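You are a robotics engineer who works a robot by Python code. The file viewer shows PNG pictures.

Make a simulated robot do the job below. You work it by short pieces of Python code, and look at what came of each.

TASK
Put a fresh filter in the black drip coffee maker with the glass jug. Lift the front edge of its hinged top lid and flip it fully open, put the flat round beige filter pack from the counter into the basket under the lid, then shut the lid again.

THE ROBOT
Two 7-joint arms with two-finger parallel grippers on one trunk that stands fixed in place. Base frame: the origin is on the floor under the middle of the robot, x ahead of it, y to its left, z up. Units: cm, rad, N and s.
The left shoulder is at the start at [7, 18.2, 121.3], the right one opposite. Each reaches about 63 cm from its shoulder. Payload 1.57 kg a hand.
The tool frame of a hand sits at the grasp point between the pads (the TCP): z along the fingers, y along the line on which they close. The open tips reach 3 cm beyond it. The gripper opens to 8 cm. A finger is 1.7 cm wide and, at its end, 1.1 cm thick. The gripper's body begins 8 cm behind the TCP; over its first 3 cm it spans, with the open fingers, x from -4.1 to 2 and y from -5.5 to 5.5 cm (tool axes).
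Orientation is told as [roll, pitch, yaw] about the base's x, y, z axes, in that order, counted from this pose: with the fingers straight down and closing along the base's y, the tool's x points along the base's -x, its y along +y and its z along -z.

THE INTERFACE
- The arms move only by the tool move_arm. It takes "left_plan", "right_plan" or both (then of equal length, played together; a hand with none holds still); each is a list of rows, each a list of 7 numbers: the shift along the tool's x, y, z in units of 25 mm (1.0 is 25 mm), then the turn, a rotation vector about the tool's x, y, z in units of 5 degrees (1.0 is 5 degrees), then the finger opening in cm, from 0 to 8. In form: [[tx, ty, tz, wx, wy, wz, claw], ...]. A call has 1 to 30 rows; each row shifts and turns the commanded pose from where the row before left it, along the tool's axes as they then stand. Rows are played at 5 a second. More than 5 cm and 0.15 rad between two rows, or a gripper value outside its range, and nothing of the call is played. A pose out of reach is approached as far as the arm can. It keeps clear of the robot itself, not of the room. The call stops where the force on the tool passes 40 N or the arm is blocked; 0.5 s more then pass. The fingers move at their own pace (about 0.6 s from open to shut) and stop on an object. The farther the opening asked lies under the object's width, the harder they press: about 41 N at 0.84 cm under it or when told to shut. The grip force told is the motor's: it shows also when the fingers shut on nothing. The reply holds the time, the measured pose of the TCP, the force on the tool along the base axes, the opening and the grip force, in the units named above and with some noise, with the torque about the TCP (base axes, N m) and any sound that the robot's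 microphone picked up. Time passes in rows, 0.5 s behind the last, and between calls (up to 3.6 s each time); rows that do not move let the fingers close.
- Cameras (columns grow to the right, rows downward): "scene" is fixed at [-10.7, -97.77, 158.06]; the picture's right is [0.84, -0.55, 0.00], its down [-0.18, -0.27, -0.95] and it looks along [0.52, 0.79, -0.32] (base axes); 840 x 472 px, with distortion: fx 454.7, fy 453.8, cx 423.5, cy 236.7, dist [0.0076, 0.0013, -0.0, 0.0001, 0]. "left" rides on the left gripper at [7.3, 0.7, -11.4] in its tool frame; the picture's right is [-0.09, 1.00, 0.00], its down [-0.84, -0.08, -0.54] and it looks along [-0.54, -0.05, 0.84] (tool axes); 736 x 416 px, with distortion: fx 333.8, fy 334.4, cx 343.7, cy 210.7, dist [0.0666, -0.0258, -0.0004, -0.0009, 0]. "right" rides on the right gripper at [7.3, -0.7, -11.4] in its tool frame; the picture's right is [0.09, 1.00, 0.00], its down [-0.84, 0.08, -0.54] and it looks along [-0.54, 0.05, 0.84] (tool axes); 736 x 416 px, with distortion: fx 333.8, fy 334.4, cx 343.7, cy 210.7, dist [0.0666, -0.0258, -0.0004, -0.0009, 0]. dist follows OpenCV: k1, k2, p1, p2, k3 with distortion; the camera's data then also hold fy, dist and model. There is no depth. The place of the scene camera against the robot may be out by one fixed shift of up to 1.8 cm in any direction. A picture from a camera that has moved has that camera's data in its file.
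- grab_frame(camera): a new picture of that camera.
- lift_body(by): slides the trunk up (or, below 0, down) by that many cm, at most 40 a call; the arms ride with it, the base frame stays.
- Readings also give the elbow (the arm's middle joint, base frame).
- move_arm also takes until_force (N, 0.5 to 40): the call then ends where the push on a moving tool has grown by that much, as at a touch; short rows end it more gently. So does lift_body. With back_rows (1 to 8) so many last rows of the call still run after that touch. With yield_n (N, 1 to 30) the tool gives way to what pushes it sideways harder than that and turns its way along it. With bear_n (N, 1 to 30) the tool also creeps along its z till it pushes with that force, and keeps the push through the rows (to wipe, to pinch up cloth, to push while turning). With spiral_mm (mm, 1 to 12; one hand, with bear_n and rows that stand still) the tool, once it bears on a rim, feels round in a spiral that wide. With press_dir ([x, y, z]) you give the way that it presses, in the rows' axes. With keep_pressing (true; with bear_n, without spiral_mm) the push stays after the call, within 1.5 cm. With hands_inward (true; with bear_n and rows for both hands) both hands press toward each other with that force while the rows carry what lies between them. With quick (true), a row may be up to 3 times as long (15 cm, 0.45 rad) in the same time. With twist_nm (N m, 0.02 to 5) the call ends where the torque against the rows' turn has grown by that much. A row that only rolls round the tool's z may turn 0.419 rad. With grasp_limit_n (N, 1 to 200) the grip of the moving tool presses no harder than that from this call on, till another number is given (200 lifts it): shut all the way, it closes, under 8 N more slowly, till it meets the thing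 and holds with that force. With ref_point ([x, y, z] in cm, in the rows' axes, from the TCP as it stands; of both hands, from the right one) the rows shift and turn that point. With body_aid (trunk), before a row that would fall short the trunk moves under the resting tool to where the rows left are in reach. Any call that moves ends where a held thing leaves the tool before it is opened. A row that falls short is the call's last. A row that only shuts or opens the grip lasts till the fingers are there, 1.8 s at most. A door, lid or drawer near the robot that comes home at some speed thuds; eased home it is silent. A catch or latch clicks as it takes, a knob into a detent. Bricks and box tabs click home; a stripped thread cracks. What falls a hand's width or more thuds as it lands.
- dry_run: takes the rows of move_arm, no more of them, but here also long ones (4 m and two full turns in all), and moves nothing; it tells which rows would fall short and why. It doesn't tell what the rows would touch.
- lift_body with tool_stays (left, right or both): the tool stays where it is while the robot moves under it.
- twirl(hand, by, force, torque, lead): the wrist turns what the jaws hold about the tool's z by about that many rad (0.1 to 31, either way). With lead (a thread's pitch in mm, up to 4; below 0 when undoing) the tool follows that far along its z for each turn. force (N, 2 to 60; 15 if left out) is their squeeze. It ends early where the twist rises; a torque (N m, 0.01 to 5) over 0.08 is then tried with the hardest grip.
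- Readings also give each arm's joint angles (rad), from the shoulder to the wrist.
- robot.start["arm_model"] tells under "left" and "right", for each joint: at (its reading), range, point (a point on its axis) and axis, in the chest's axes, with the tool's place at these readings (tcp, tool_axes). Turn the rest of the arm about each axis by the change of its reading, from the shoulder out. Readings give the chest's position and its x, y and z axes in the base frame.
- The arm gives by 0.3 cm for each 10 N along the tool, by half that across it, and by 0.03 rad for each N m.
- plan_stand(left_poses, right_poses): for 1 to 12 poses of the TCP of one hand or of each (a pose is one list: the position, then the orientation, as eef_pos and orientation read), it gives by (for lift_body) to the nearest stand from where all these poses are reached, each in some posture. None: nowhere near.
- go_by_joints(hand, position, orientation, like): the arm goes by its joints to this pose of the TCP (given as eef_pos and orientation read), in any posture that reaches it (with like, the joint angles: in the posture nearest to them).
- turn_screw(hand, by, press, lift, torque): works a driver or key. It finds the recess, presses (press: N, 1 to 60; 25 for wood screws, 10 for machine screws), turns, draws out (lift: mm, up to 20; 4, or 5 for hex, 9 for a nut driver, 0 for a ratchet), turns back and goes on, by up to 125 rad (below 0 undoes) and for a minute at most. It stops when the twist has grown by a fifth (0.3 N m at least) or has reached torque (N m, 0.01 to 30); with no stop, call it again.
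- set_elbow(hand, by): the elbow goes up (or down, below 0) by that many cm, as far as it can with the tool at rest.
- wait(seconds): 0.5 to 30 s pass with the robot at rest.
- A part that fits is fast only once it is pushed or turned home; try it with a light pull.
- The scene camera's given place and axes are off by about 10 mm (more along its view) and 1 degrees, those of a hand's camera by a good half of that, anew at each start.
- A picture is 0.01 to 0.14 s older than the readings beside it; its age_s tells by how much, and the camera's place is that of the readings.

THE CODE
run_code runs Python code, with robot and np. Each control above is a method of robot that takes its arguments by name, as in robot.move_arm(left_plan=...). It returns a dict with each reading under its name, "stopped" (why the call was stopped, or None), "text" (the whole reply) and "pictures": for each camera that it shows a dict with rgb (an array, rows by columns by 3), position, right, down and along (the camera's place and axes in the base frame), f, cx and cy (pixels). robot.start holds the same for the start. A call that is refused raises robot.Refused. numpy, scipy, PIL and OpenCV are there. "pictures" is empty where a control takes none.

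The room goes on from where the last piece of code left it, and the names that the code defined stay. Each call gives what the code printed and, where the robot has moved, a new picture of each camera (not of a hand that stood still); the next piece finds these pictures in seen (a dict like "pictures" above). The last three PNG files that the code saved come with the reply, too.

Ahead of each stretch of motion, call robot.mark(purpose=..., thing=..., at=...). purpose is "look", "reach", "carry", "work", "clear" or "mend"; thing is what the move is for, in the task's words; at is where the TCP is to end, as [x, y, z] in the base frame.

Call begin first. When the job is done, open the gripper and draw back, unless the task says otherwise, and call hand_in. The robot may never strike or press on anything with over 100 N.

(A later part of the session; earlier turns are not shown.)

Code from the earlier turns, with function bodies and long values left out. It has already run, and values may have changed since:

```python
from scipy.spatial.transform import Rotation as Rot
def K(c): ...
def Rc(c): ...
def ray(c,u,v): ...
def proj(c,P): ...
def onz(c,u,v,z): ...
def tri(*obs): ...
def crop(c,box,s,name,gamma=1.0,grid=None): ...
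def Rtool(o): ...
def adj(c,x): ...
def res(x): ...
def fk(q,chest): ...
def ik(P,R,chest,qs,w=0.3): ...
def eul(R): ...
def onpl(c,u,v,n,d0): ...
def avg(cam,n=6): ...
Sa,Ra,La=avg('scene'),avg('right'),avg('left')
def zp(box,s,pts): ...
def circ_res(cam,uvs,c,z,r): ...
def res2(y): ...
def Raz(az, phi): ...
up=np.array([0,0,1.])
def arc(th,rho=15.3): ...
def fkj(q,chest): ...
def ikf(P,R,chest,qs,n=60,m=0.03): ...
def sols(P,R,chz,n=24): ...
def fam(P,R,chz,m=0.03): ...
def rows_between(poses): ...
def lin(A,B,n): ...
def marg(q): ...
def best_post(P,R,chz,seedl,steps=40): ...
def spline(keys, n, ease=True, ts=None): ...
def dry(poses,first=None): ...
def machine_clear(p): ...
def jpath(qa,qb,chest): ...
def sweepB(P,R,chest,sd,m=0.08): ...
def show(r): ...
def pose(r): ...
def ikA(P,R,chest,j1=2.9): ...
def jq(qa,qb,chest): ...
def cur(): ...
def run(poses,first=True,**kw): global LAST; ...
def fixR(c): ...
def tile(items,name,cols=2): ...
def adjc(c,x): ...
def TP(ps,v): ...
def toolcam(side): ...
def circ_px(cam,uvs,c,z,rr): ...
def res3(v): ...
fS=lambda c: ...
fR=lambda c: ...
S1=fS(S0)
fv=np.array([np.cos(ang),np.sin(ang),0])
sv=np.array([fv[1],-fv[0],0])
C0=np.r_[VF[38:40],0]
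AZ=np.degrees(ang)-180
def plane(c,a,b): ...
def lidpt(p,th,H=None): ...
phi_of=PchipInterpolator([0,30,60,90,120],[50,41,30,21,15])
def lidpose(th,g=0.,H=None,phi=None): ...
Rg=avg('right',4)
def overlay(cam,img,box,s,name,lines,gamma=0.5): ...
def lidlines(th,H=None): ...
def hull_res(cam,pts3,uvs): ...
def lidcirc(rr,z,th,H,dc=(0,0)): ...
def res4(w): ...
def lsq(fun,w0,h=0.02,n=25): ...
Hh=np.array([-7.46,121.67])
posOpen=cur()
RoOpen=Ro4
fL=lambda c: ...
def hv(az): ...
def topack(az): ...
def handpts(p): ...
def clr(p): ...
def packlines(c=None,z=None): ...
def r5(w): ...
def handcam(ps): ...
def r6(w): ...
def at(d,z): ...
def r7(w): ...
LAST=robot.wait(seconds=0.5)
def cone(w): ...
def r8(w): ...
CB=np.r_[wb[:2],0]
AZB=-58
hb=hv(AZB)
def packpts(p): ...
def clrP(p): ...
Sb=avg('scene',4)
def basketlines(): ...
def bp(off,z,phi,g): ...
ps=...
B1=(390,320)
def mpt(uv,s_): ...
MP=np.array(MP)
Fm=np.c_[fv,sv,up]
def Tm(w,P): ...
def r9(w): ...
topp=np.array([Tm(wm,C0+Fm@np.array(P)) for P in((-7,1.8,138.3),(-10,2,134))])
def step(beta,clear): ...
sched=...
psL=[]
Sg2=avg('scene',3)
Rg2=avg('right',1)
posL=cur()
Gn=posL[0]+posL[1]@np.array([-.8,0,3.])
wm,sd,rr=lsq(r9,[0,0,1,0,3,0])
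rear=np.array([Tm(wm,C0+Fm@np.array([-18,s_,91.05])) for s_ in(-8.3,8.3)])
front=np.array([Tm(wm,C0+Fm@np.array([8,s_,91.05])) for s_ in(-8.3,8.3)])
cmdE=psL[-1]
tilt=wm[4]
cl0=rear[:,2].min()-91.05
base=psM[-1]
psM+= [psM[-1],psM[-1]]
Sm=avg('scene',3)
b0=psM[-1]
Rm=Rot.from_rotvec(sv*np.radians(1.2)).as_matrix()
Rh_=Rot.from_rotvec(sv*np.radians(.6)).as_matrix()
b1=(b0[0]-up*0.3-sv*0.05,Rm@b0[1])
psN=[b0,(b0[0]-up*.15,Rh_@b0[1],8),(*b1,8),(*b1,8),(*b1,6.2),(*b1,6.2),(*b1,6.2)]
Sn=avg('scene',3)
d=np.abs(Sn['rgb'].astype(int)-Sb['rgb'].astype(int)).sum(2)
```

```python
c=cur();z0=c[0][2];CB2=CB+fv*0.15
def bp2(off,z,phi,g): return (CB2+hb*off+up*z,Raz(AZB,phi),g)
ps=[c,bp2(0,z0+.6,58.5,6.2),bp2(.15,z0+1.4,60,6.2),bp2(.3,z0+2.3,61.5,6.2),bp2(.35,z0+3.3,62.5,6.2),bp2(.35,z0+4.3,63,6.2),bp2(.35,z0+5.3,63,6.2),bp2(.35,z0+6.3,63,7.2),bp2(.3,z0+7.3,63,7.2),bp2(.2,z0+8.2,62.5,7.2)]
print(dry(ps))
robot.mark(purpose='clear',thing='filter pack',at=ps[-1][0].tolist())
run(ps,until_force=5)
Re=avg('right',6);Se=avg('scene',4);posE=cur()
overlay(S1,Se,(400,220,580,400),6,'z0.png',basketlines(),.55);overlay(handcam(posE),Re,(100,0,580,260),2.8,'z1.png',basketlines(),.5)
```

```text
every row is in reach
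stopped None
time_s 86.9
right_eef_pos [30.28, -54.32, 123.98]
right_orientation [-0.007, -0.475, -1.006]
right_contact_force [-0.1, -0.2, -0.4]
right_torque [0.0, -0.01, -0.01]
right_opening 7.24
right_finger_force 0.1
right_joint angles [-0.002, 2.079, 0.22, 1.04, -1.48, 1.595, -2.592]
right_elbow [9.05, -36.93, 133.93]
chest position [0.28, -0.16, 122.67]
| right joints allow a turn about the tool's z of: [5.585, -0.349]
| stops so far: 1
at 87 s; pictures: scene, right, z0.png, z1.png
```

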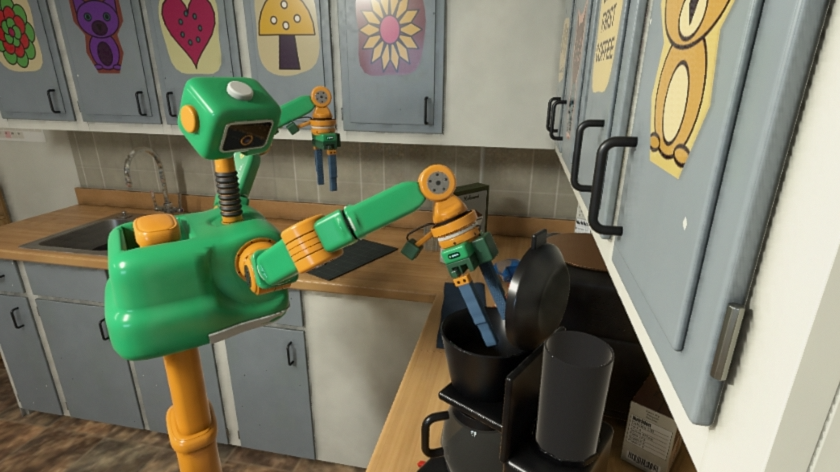

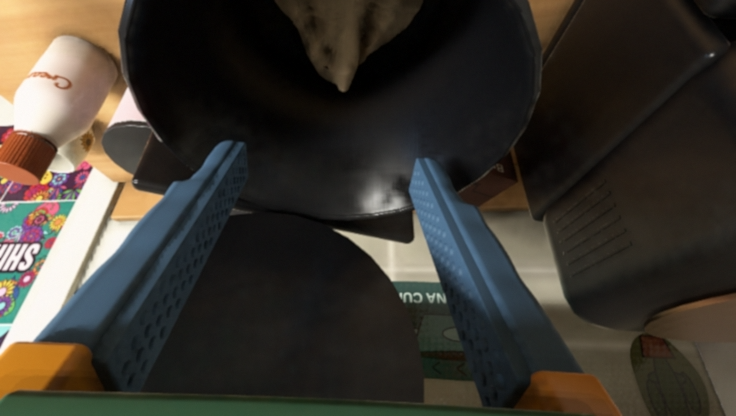

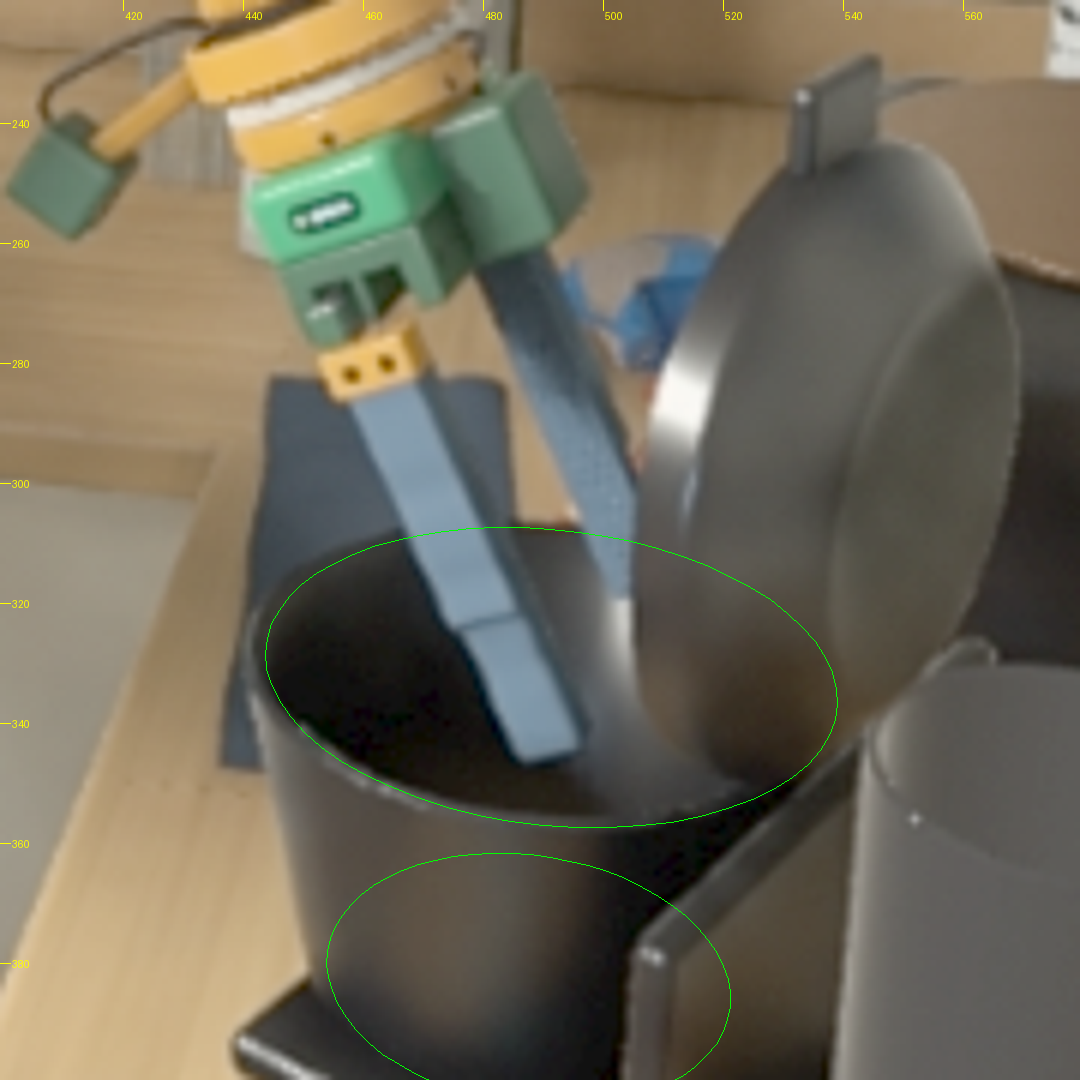

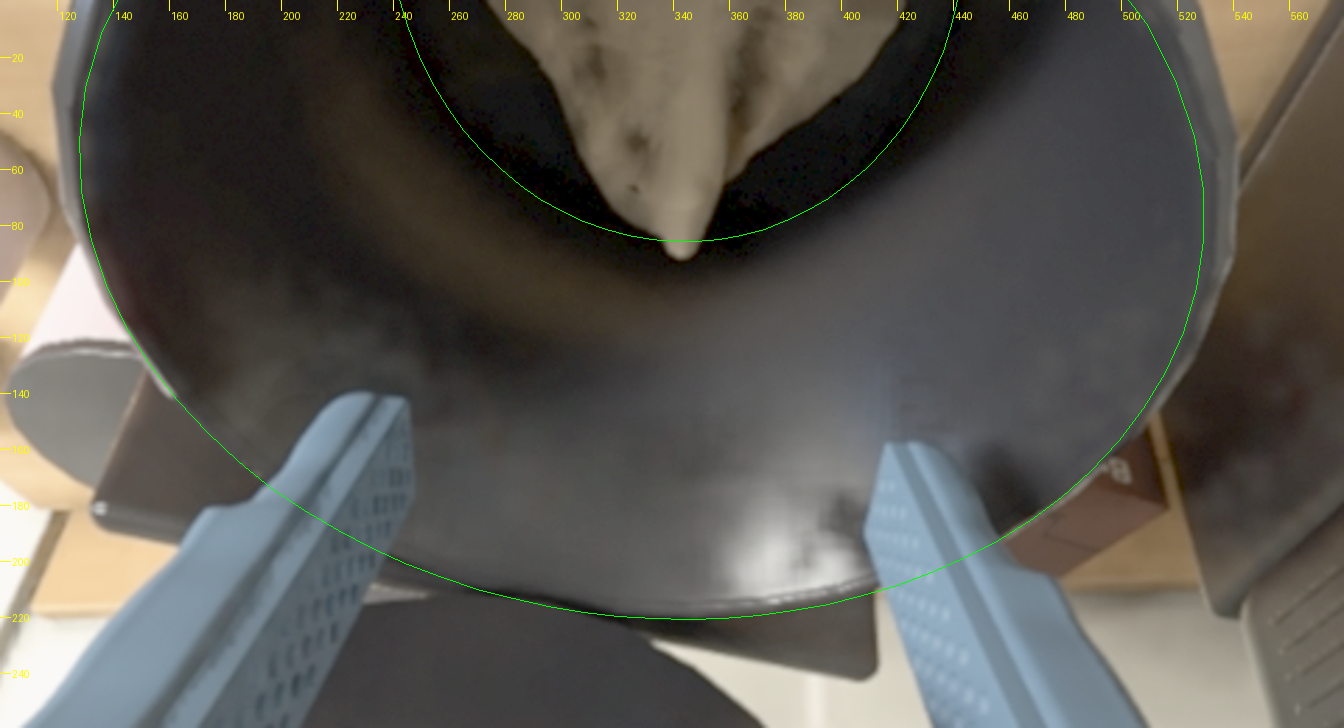

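```python
Re2=avg('right',8);Se2=avg('scene',6)
tile([(Re,(230,0,460,110),6,.5,20),(Re2,(230,0,460,110),6,.5,20)],'z0.png',1)
ce=handcam(posE)
for z in (112.3,113):
    print(z,[((onz(ce,*uv,z)-CB2)@np.c_[hb,posE[1][:,1]]).round(1).tolist() for uv in((273,0),(422,0),(343,92),(310,60),(400,32))])
crop(Se2,(390,320,640,472),5.6,'z1.png',.5,10);crop(Se2,(490,220,630,380),8,'z2.png',0.45,10)
```

```text
112.3 [[0.0, -4.2], [-0.8, 3.3], [5.4, -0.2], [3.2, -2.4], [0.9, 2.6]]
113 [[-0.4, -4.1], [-1.2, 3.2], [4.7, -0.2], [2.7, -2.3], [0.5, 2.5]]
at 87 s; pictures: z0.png, z1.png, z2.png
```

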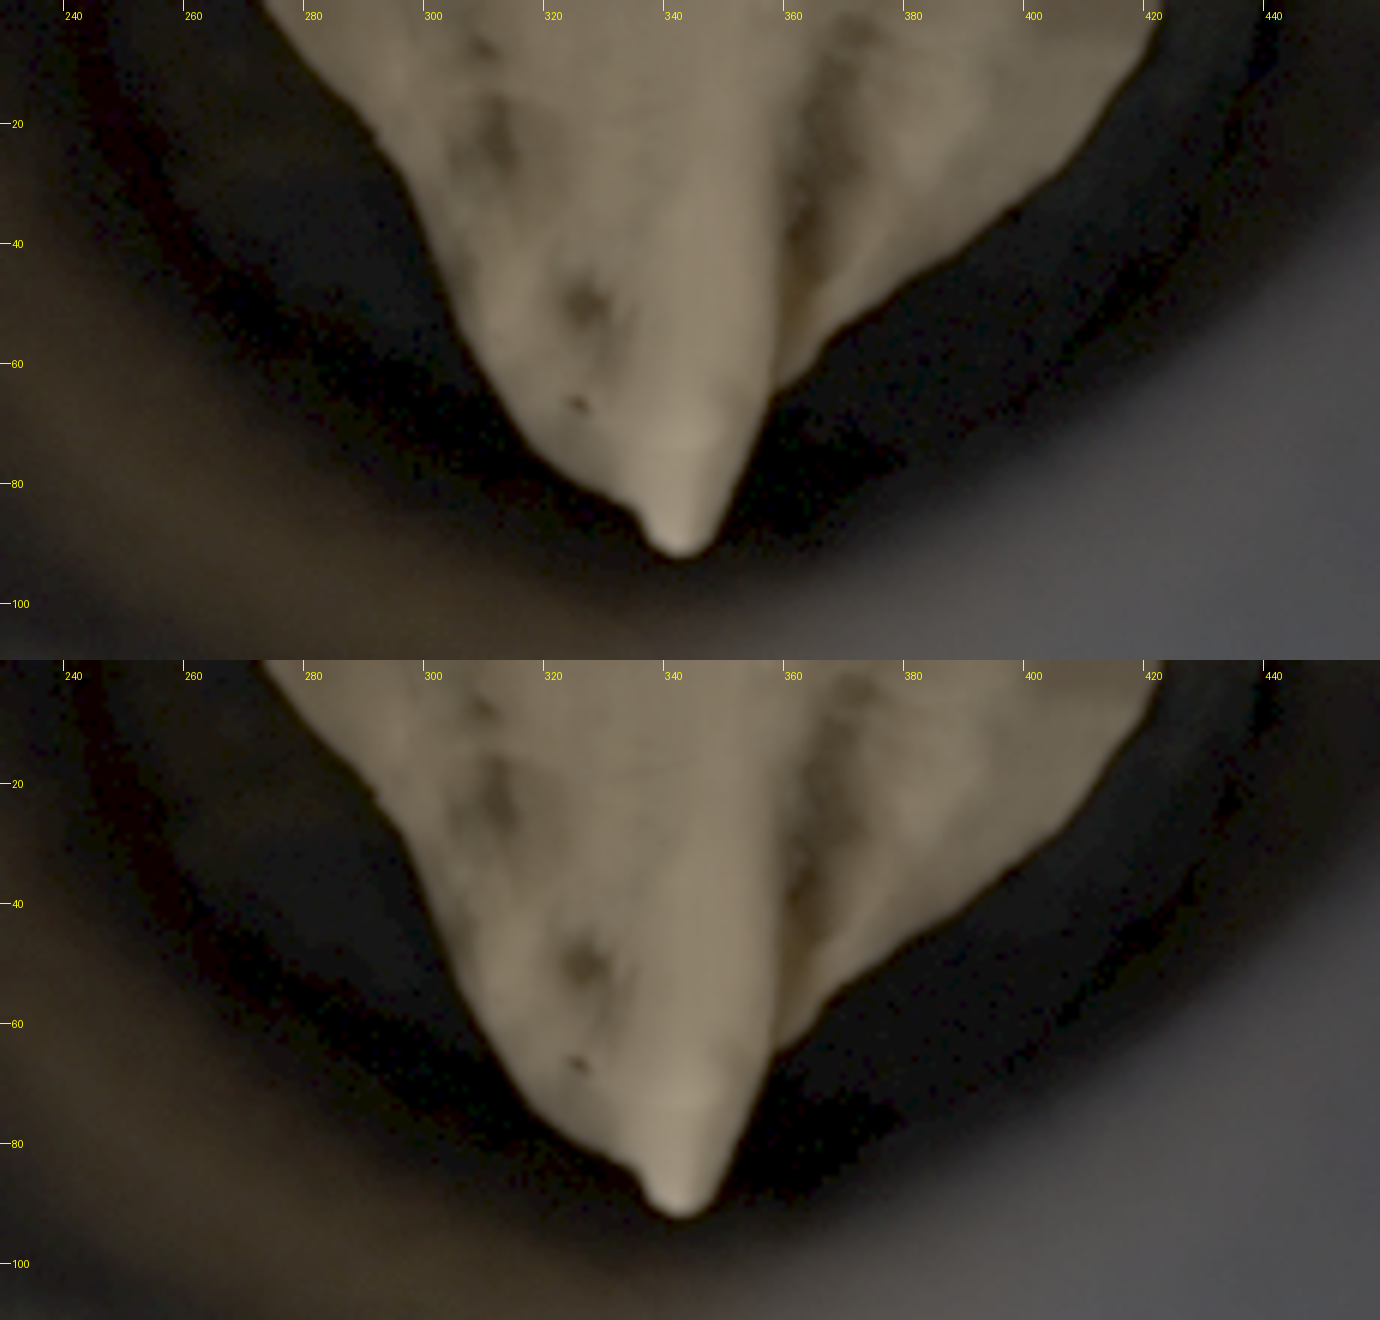

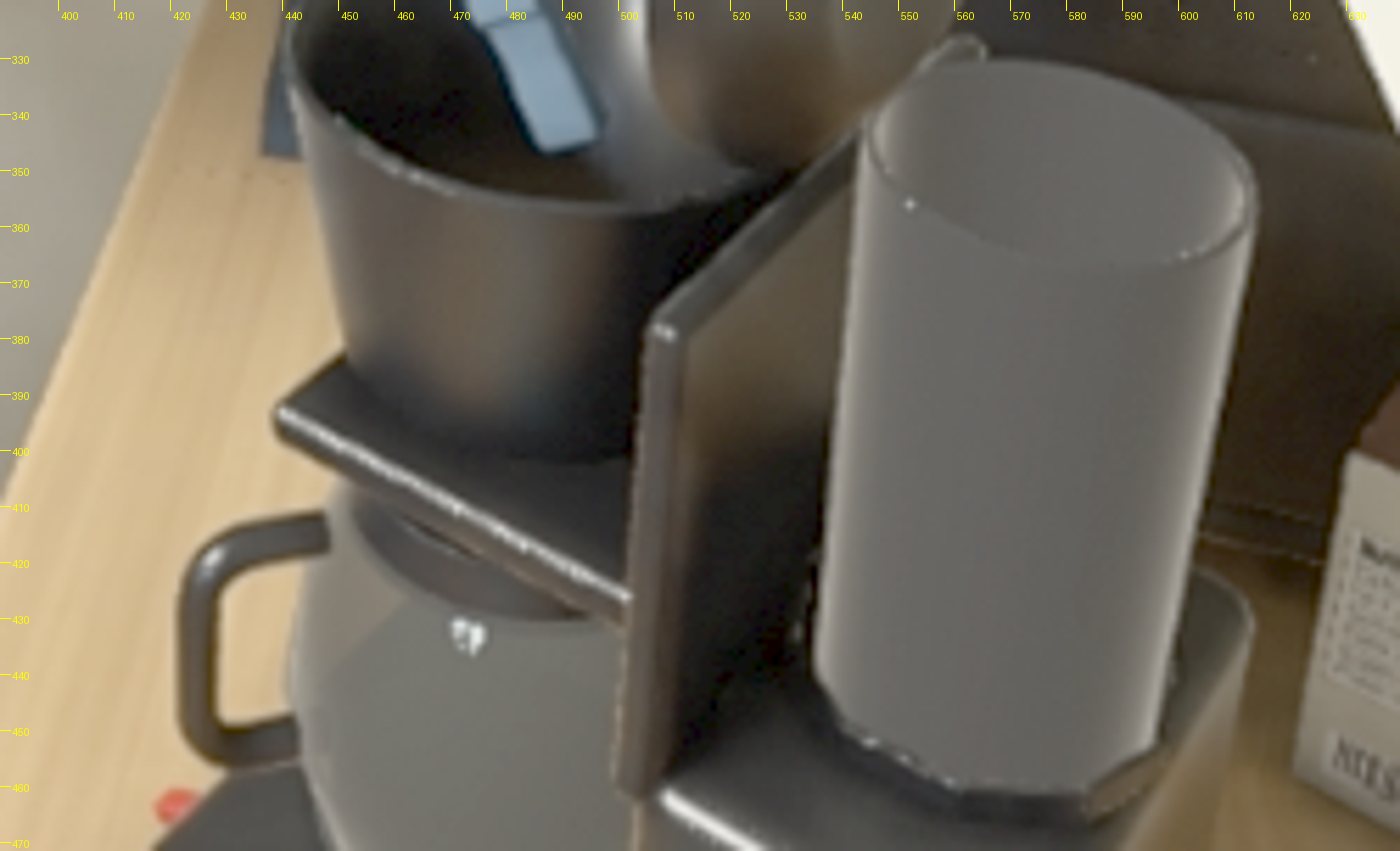

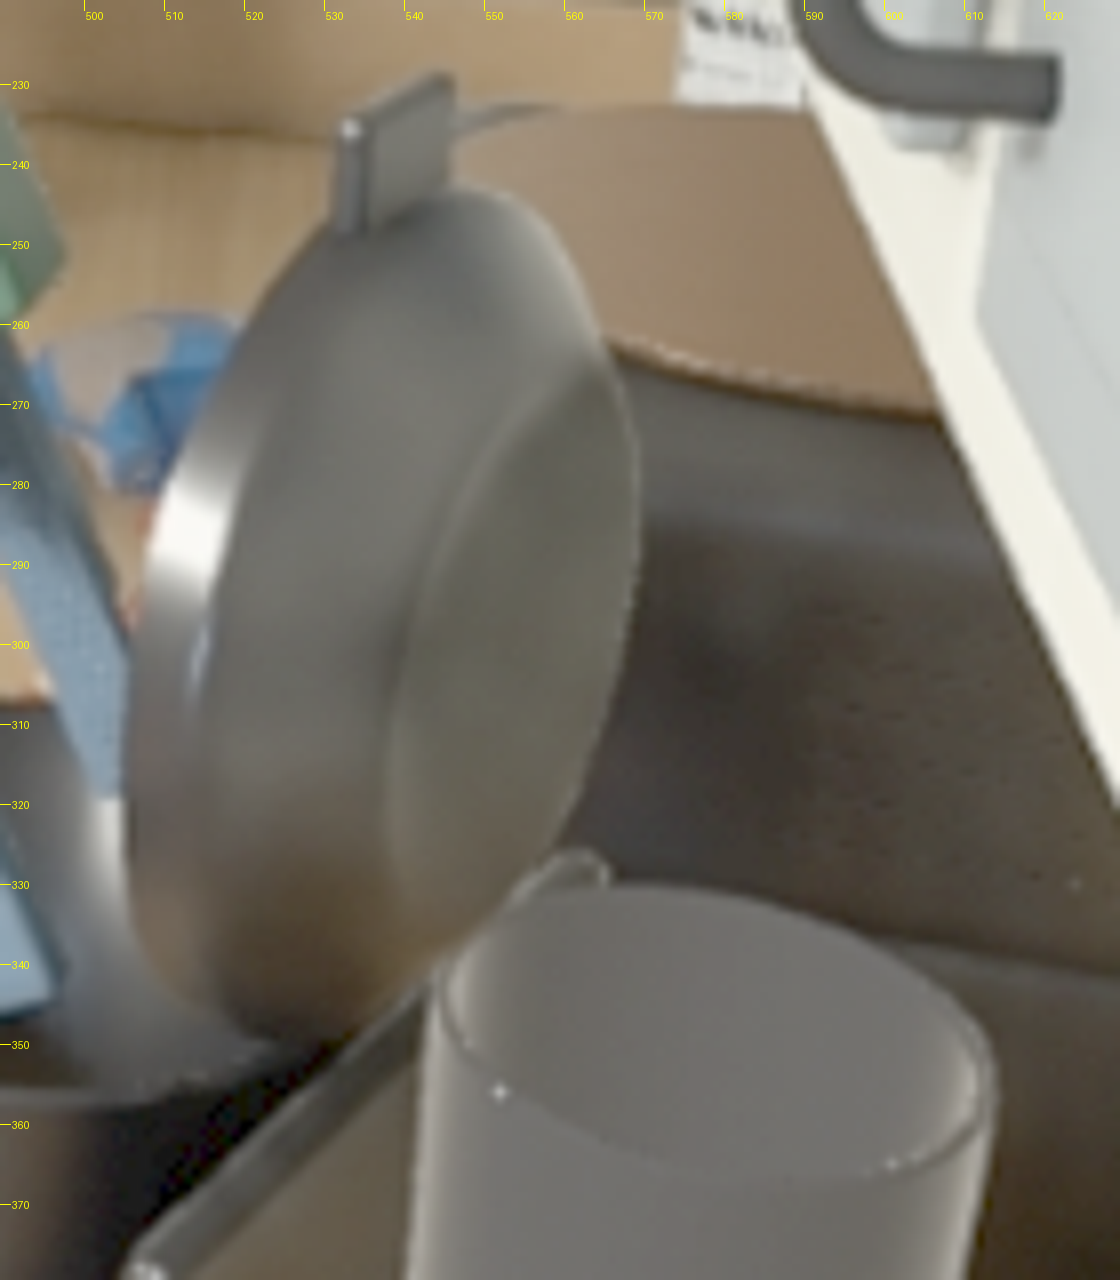

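```python
now=zp(B1,5.6,[(284,411),(663,329),(628,798),(967,37),(1250,620),(627,598),(1092,811),(177,808)])
def r10(w): return ((proj(S1,Tm(np.array([w[0],w[1],0,0,0,w[2]]),MP[:8]))-np.array(now))/.5).ravel()
wq,sd,rr=lsq(r10,[0,0,0]);print(wq,sd,np.abs(rr).max())
C0old,fvold,svold,AZold=C0.copy(),fv.copy(),sv.copy(),AZ
C0=Tm(np.array([wq[0],wq[1],0,0,0,wq[2]]),C0old);C0[2]=0;AZ=AZold+wq[2];fv=-hv(AZ);sv=np.array([fv[1],-fv[0],0])
Gp=np.array([8.66,121.7])
T=lidpose(88.6,5.0);print(T[0],posOpen[0],AZ)
c=cur()
keys=[[*c[0],AZB,62.5,7.2],[*(C0+fv*2.6+up*131),-64,46,6],[*(C0+fv*1.6+up*138.3),-70,28,5.0],[*(T[0]+fv*2.6+up*.7),AZ,22,5.0],[*T[0],AZ,float(phi_of(88.6)),5.0]]
ps=spline(keys,16);ps=[(p[0],p[1],7.2 if i<2 else 5.0) for i,p in enumerate(ps)]
print([(round(float(((p[0]+3*p[1][:,2])-C0)@fv),1),round(float((p[0]+3*p[1][:,2])[2]),1)) for p in ps]);d=dry(ps,c);print(d)
if d.startswith('every'):
    robot.mark(purpose='reach',thing="coffee maker's lid",at=T[0].tolist())
    run(ps)
    Rt=avg('right',4);St=avg('scene',4);posT=cur()
    tile([(Rt,(240,100,420,220),6,.6,10),(RoOpen,(240,100,420,220),6,.6,10)],'z0.png',1);crop(St,(490,200,600,290),10,'z1.png',.5,10)
```

```text
[ 0.17 -0.03  0.36] [0.03 0.04 0.17] 0.9548906269029658
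[ 31.48 -58.91 138.62] [ 31.6  -59.14 138.58] -72.9196527086244
[(-1.6, 121.3), (-1.3, 122.1), (-1.0, 123.0), (-0.6, 124.1), (-0.2, 125.4), (0.1, 126.8), (0.5, 128.4), (0.7, 130.1), (0.8, 131.8), (0.6, 133.6), (0.1, 135.2), (-0.7, 136.5), (-1.8, 137.5), (-3.3, 138.1), (-4.9, 138.2), (-6.4, 137.9), (-7.7, 137.5)]
every row is in reach
stopped None
time_s 91.1
right_eef_pos [31.46, -58.85, 138.55]
right_orientation [0.01, -1.201, -1.281]
right_contact_force [-0.1, -0.5, -0.4]
right_torque [-0.01, -0.01, -0.01]
right_opening 5.02
right_finger_force 0.1
right_joint angles [0.089, 2.248, 0.159, 1.239, -1.991, 1.319, -2.138]
right_elbow [8.03, -35.15, 136.79]
chest position [0.17, -0.04, 122.84]
| right joints allow a turn about the tool's z of: [5.411, -0.873]
| stops so far: 1
at 91 s; pictures: scene, right, z0.png, z1.png
```

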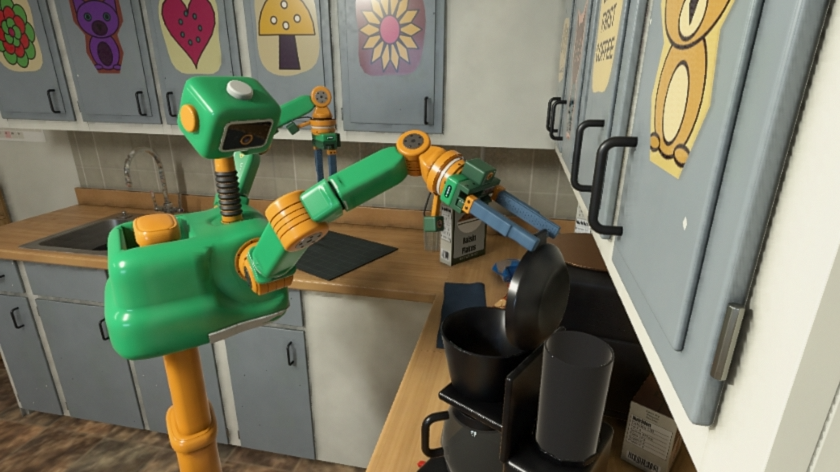

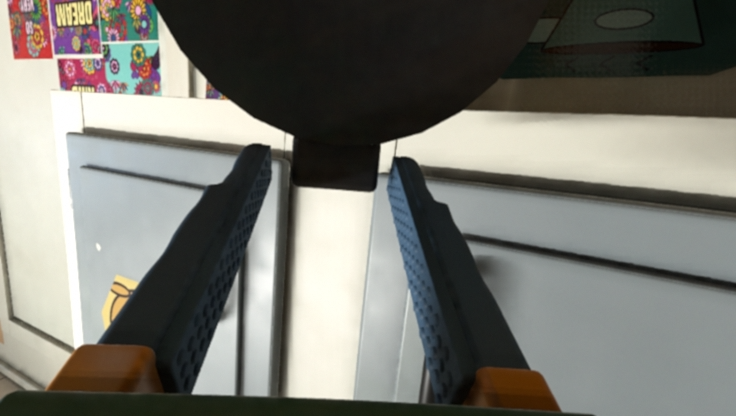

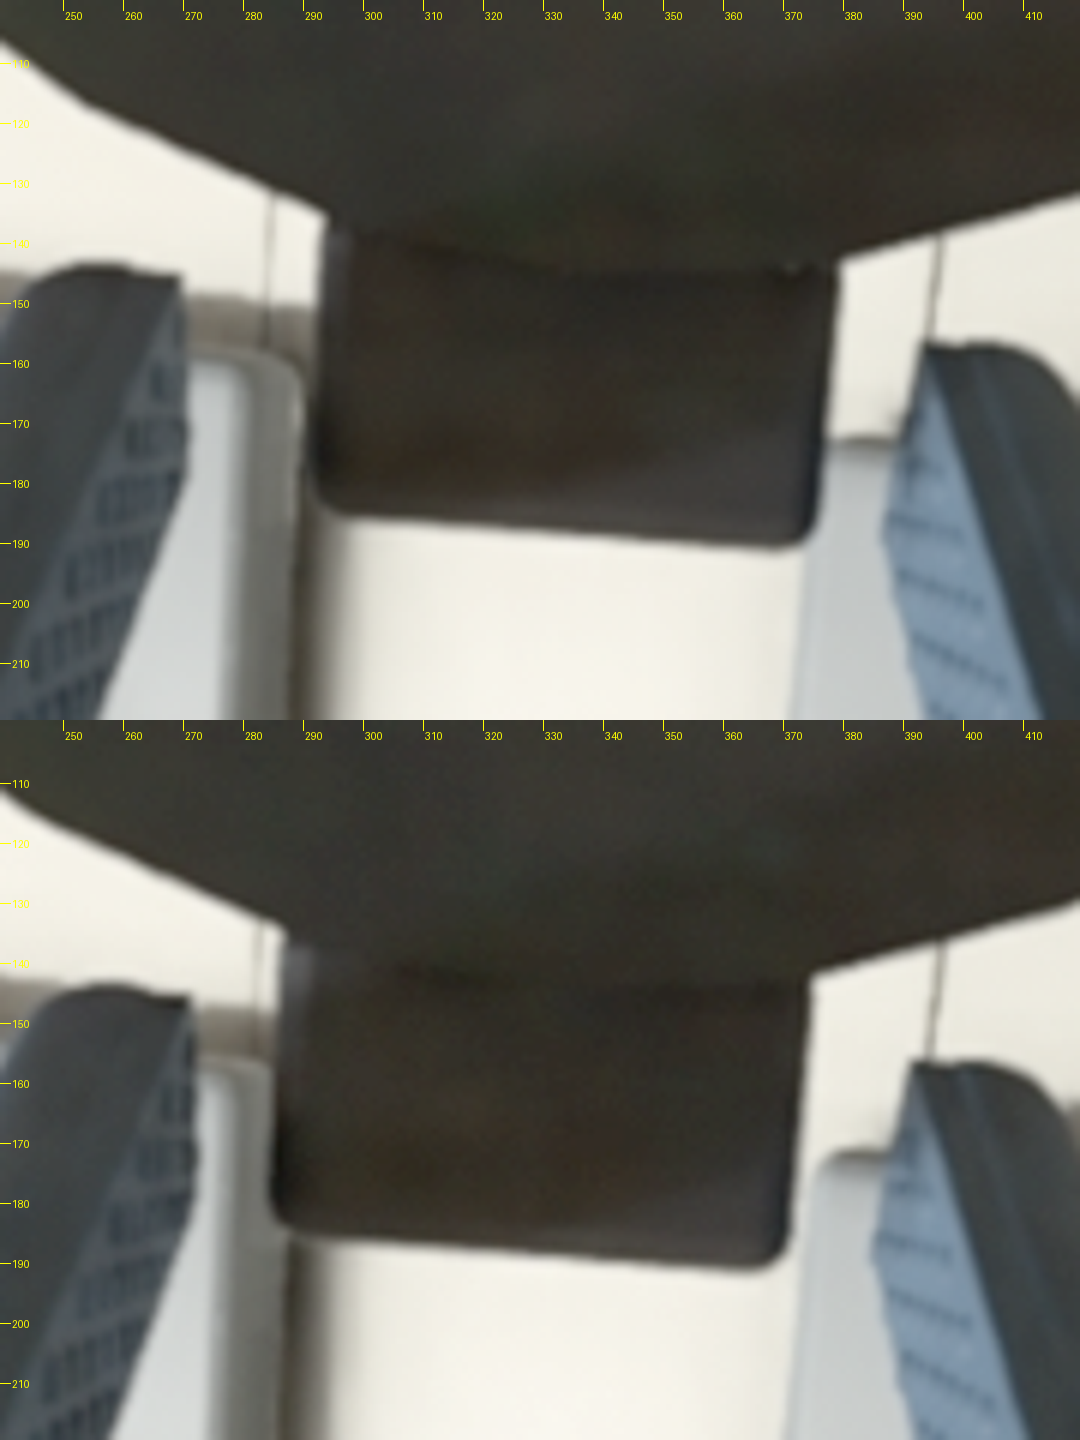

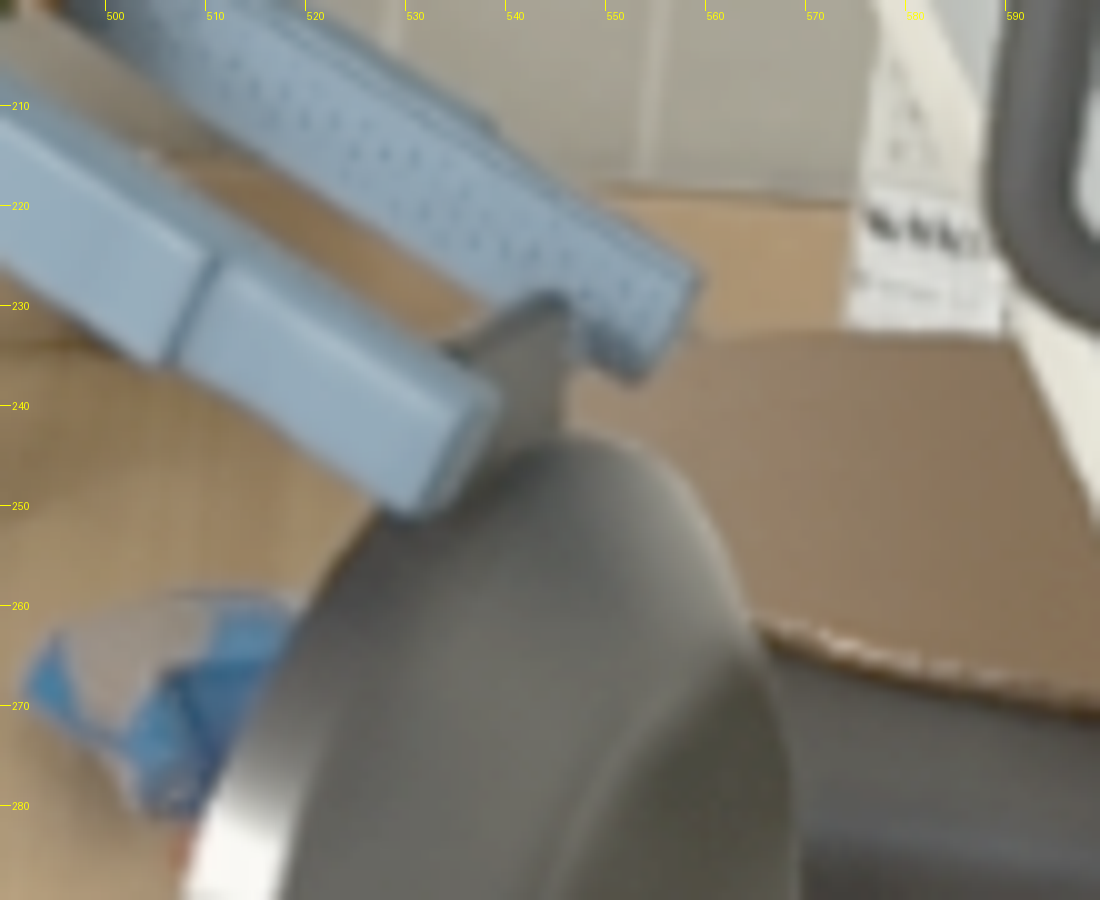

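```python
c=cur();sh=sv*0.15-fv*0.12
C0=C0+sv*0.15
pv=c[0]+sh+c[1][:,2]*2.3;th0=np.degrees(np.arctan2(pv[2]-Hh[1],(pv-C0)@fv-Hh[0]));rad=np.hypot((pv-C0)@fv-Hh[0],pv[2]-Hh[1]);print(th0,rad,(pv-C0)@sv)
robot.mark(purpose='work',thing="coffee maker's lid",at=lidpose(0)[0].tolist())
run([c,(c[0]+sh,c[1],5.0),(c[0]+sh,c[1],0)],grasp_limit_n=6)
if 3.3<LAST['right_opening']<3.9:
    Gp=np.array([Hh[0]+rad,121.7])
    ths=[th0,th0-2,th0-5.5,78,72,66,60,54,48,42,36,30,24,18.5,13.5,9.5,6.2,3.8,2.1,0.9,0.1,-0.4]
    ps=[lidpose(t) for t in ths]+[lidpose(-0.4)]*2
    ps[0]=(c[0]+sh,c[1],0)
    d=dry(ps);print(d)
    if d.startswith('every'):
        run(ps,first=False);print([l for l in LAST['text'].split('\n') if 'mean' in l])
        Ru=avg('right',4);Su=avg('scene',4)
        tile([(Ru,(200,110,460,290),5,.5,20),(Rg,(200,110,460,290),5,.5,20)],'z0.png',1);tile([(Su,(420,285,560,385),8,.5,10),(Sa,(420,285,560,385),8,.5,10)],'z1.png',1)
```

```text
88.91497828129636 16.051640948997875 0.008530798716298171
stopped None
time_s 92.8
right_eef_pos [31.49, -58.89, 138.56]
right_orientation [0.014, -1.203, -1.288]
right_contact_force [-1.3, -0.5, 0.1]
right_torque [0.02, 0.04, 0.01]
right_opening 3.61
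right_finger_force 4.5
right_joint angles [0.075, 2.251, 0.162, 1.232, -1.99, 1.316, -2.133]
right_elbow [8.05, -35.03, 137.27]
chest position [0.14, -0.08, 122.84]
| right joints allow a turn about the tool's z of: [5.411, -0.873]
| stops so far: 1
every row is in reach
stopped None
time_s 97.7
right_eef_pos [26.95, -44.47, 123.55]
right_orientation [-0.004, -0.707, -1.271]
right_contact_force [-3.1, -2.9, 4.3]
right_torque [-0.12, 0.03, 0.02]
right_opening 3.61
right_finger_force 4.6
right_joint angles [0.421, 2.183, -0.024, 1.997, -1.585, 1.703, -1.637]
right_elbow [4.31, -36.31, 135.23]
chest position [-0.0, -0.1, 122.89]
| right joints allow a turn about the tool's z of: [4.538, -1.222]
| stops so far: 1
['left_mean force: [-0.09, -0.18, -0.15]', 'right_mean force: [-1.76, -3.53, 4.89]']
at 98 s; pictures: scene, right, z0.png, z1.png
```

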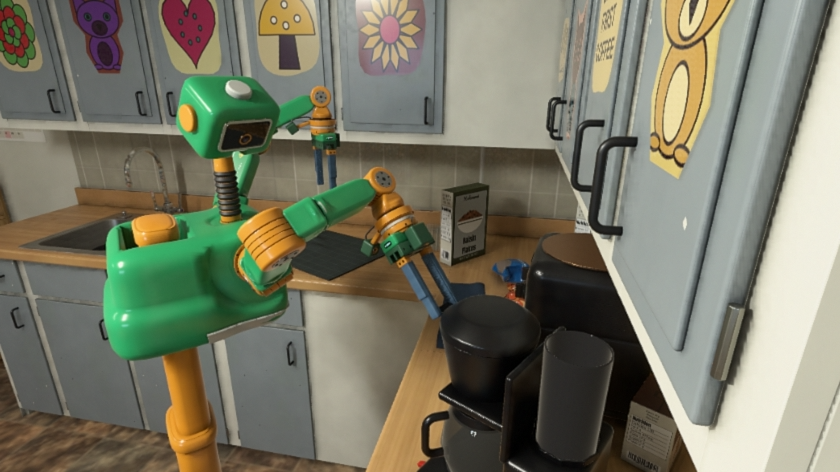

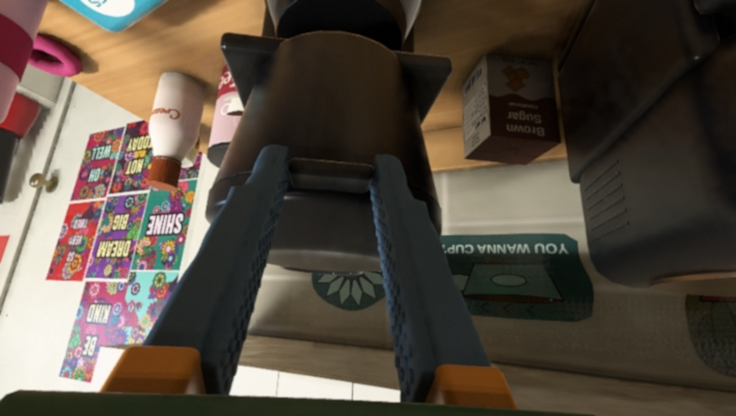

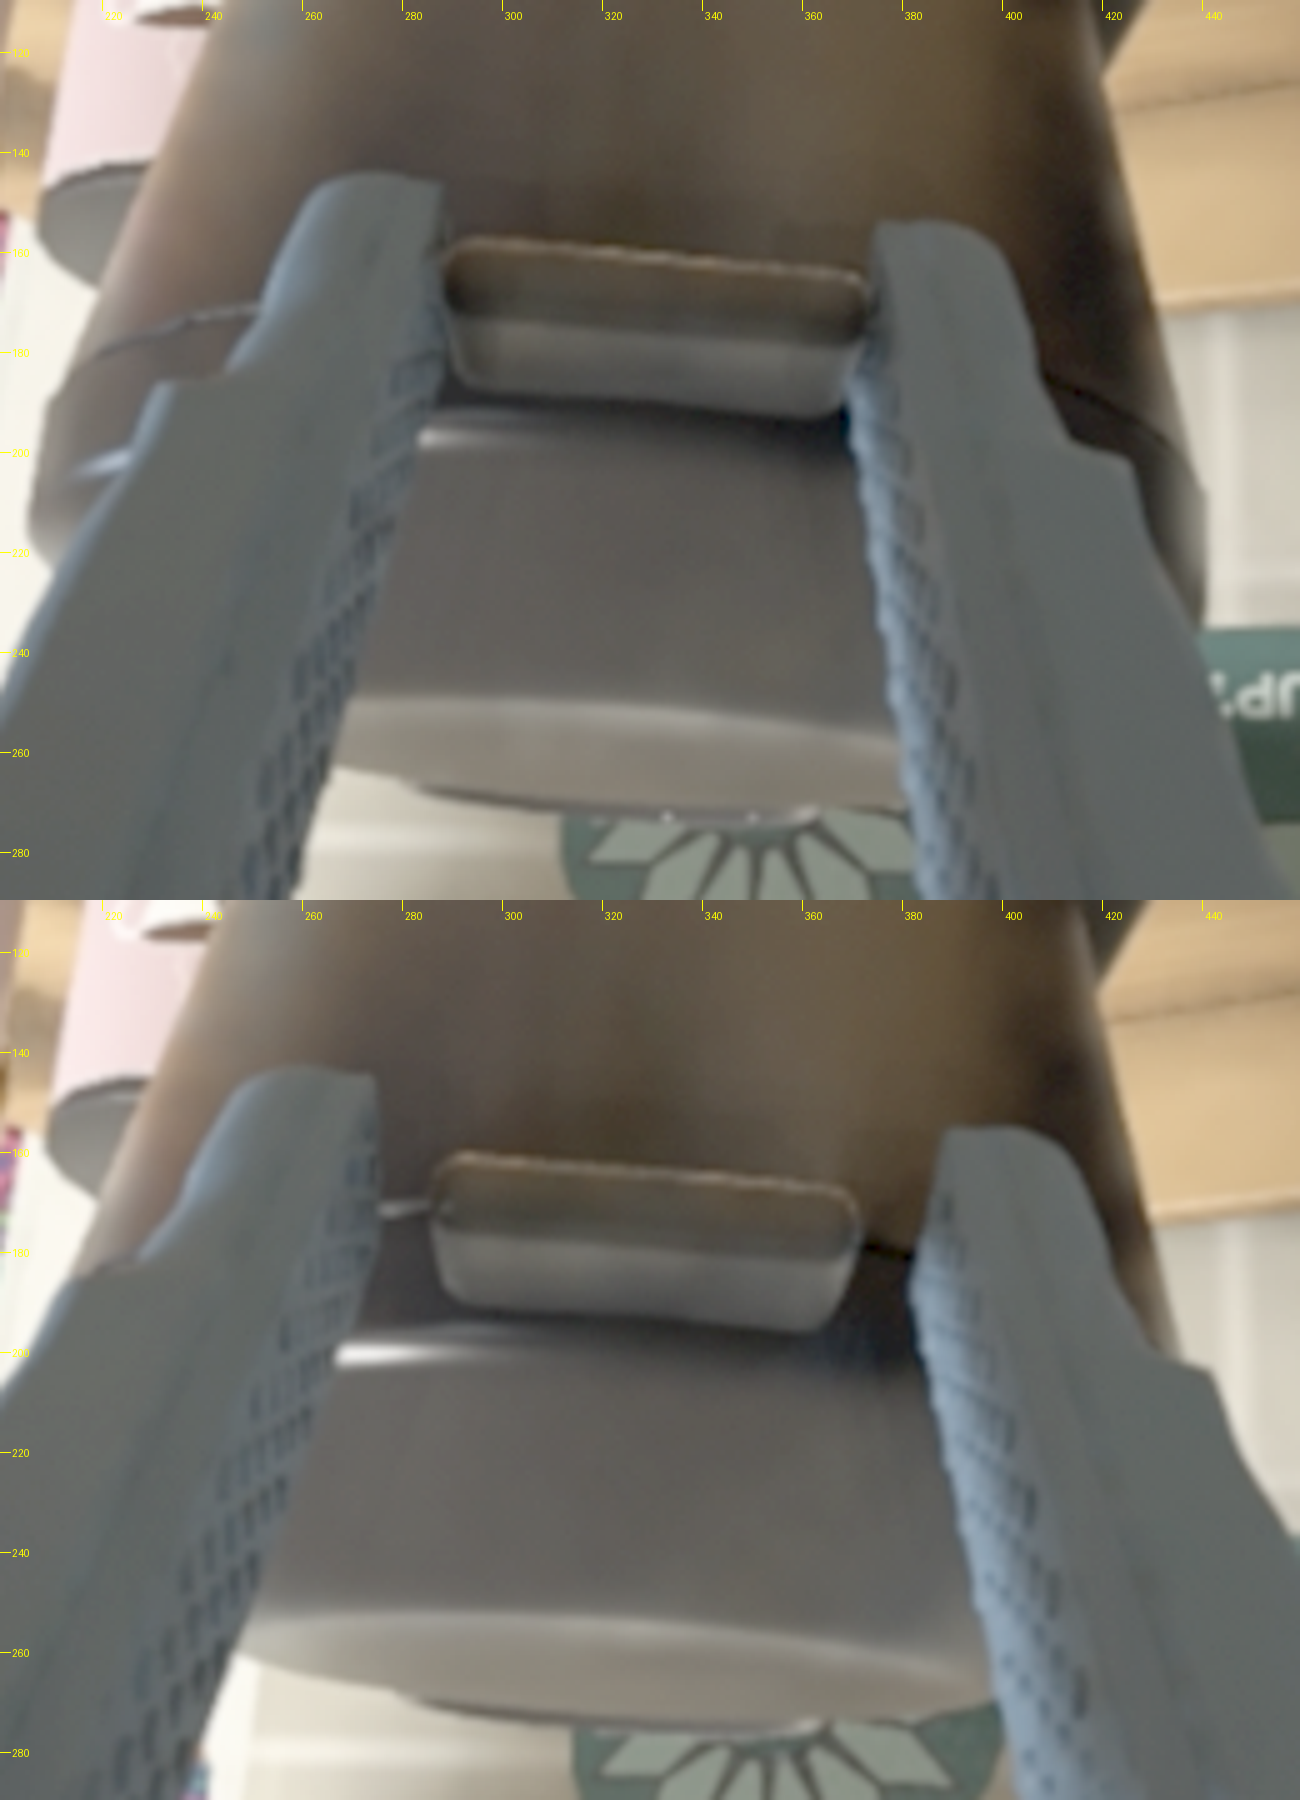

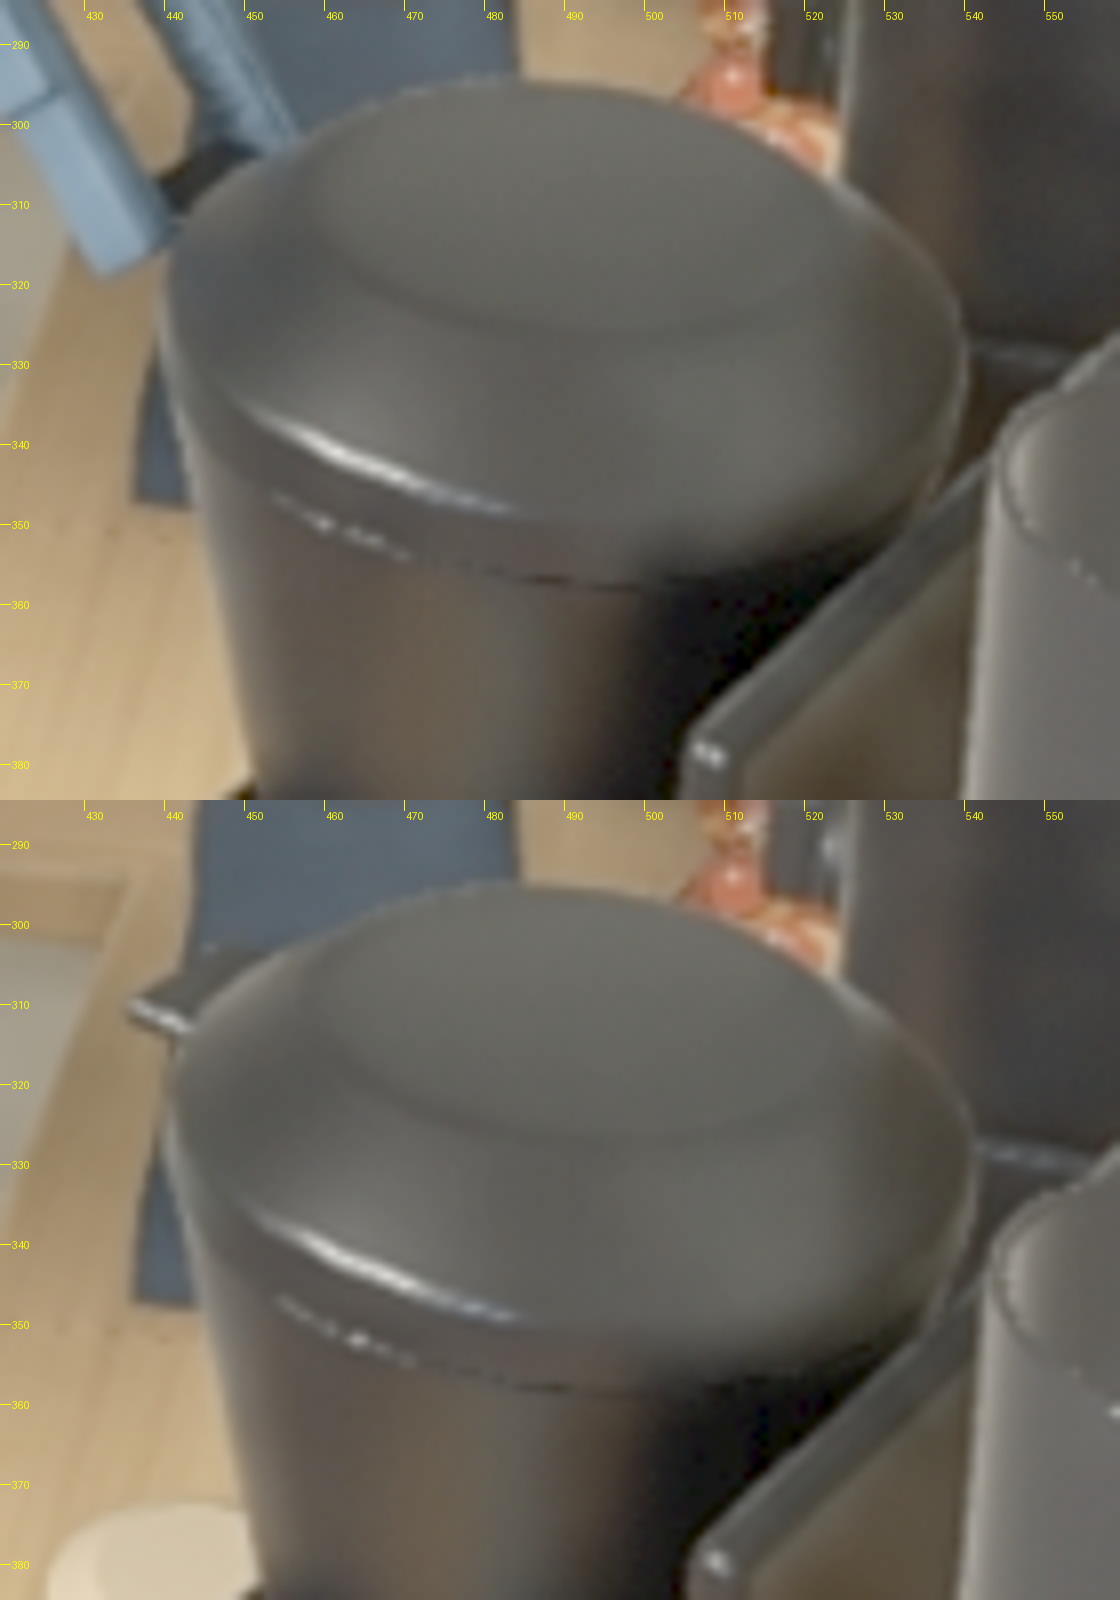

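```python
c=cur()
ps=[c,(c[0],c[1],5.2),(c[0],c[1],5.2)]+[(c[0]+fv*d_+sv*s_+up*u_,c[1],g_) for d_,s_,u_,g_ in((.6,0,.1,5.2),(1.9,.1,.2,5.2),(3.7,.5,.3,8),(5.6,1.1,.3,8),(7.2,1.8,.3,8),(8.2,2.3,.3,8))]
d=dry(ps);print(d)
if d.startswith('every'):
    robot.mark(purpose='clear',thing="coffee maker's lid",at=ps[-1][0].tolist())
    run(ps)
    Rz=avg('right',4);Sz=avg('scene',6)
    tile([(Sz,(400,280,640,472),4,.5,20),(Sa,(400,280,640,472),4,.5,20)],'z0.png',2)
    d=np.abs(Sz['rgb'].astype(int)-Sa['rgb'].astype(int)).sum(2);crop(np.clip(d*3,0,255).astype(np.uint8),(0,0,840,472),1.6,'z1.png')
    crop(Rz,(170,0,450,300),4,'z2.png',.5,20)
```

```text
every row is in reach
stopped None
time_s 101.0
right_eef_pos [27.04, -35.74, 123.71]
right_orientation [0.005, -0.697, -1.278]
right_contact_force [0.0, -0.3, 1.1]
right_torque [0.0, -0.01, 0.02]
right_opening 7.94
right_finger_force 0.1
right_joint angles [0.241, 2.37, 0.279, 2.171, -1.299, 1.716, -1.307]
right_elbow [5.24, -32.8, 138.99]
chest position [0.2, -0.04, 122.83]
| right joints allow a turn about the tool's z of: [4.363, -1.745]
| stops so far: 1
at 101 s; pictures: scene, right, z0.png, z1.png, z2.png
```

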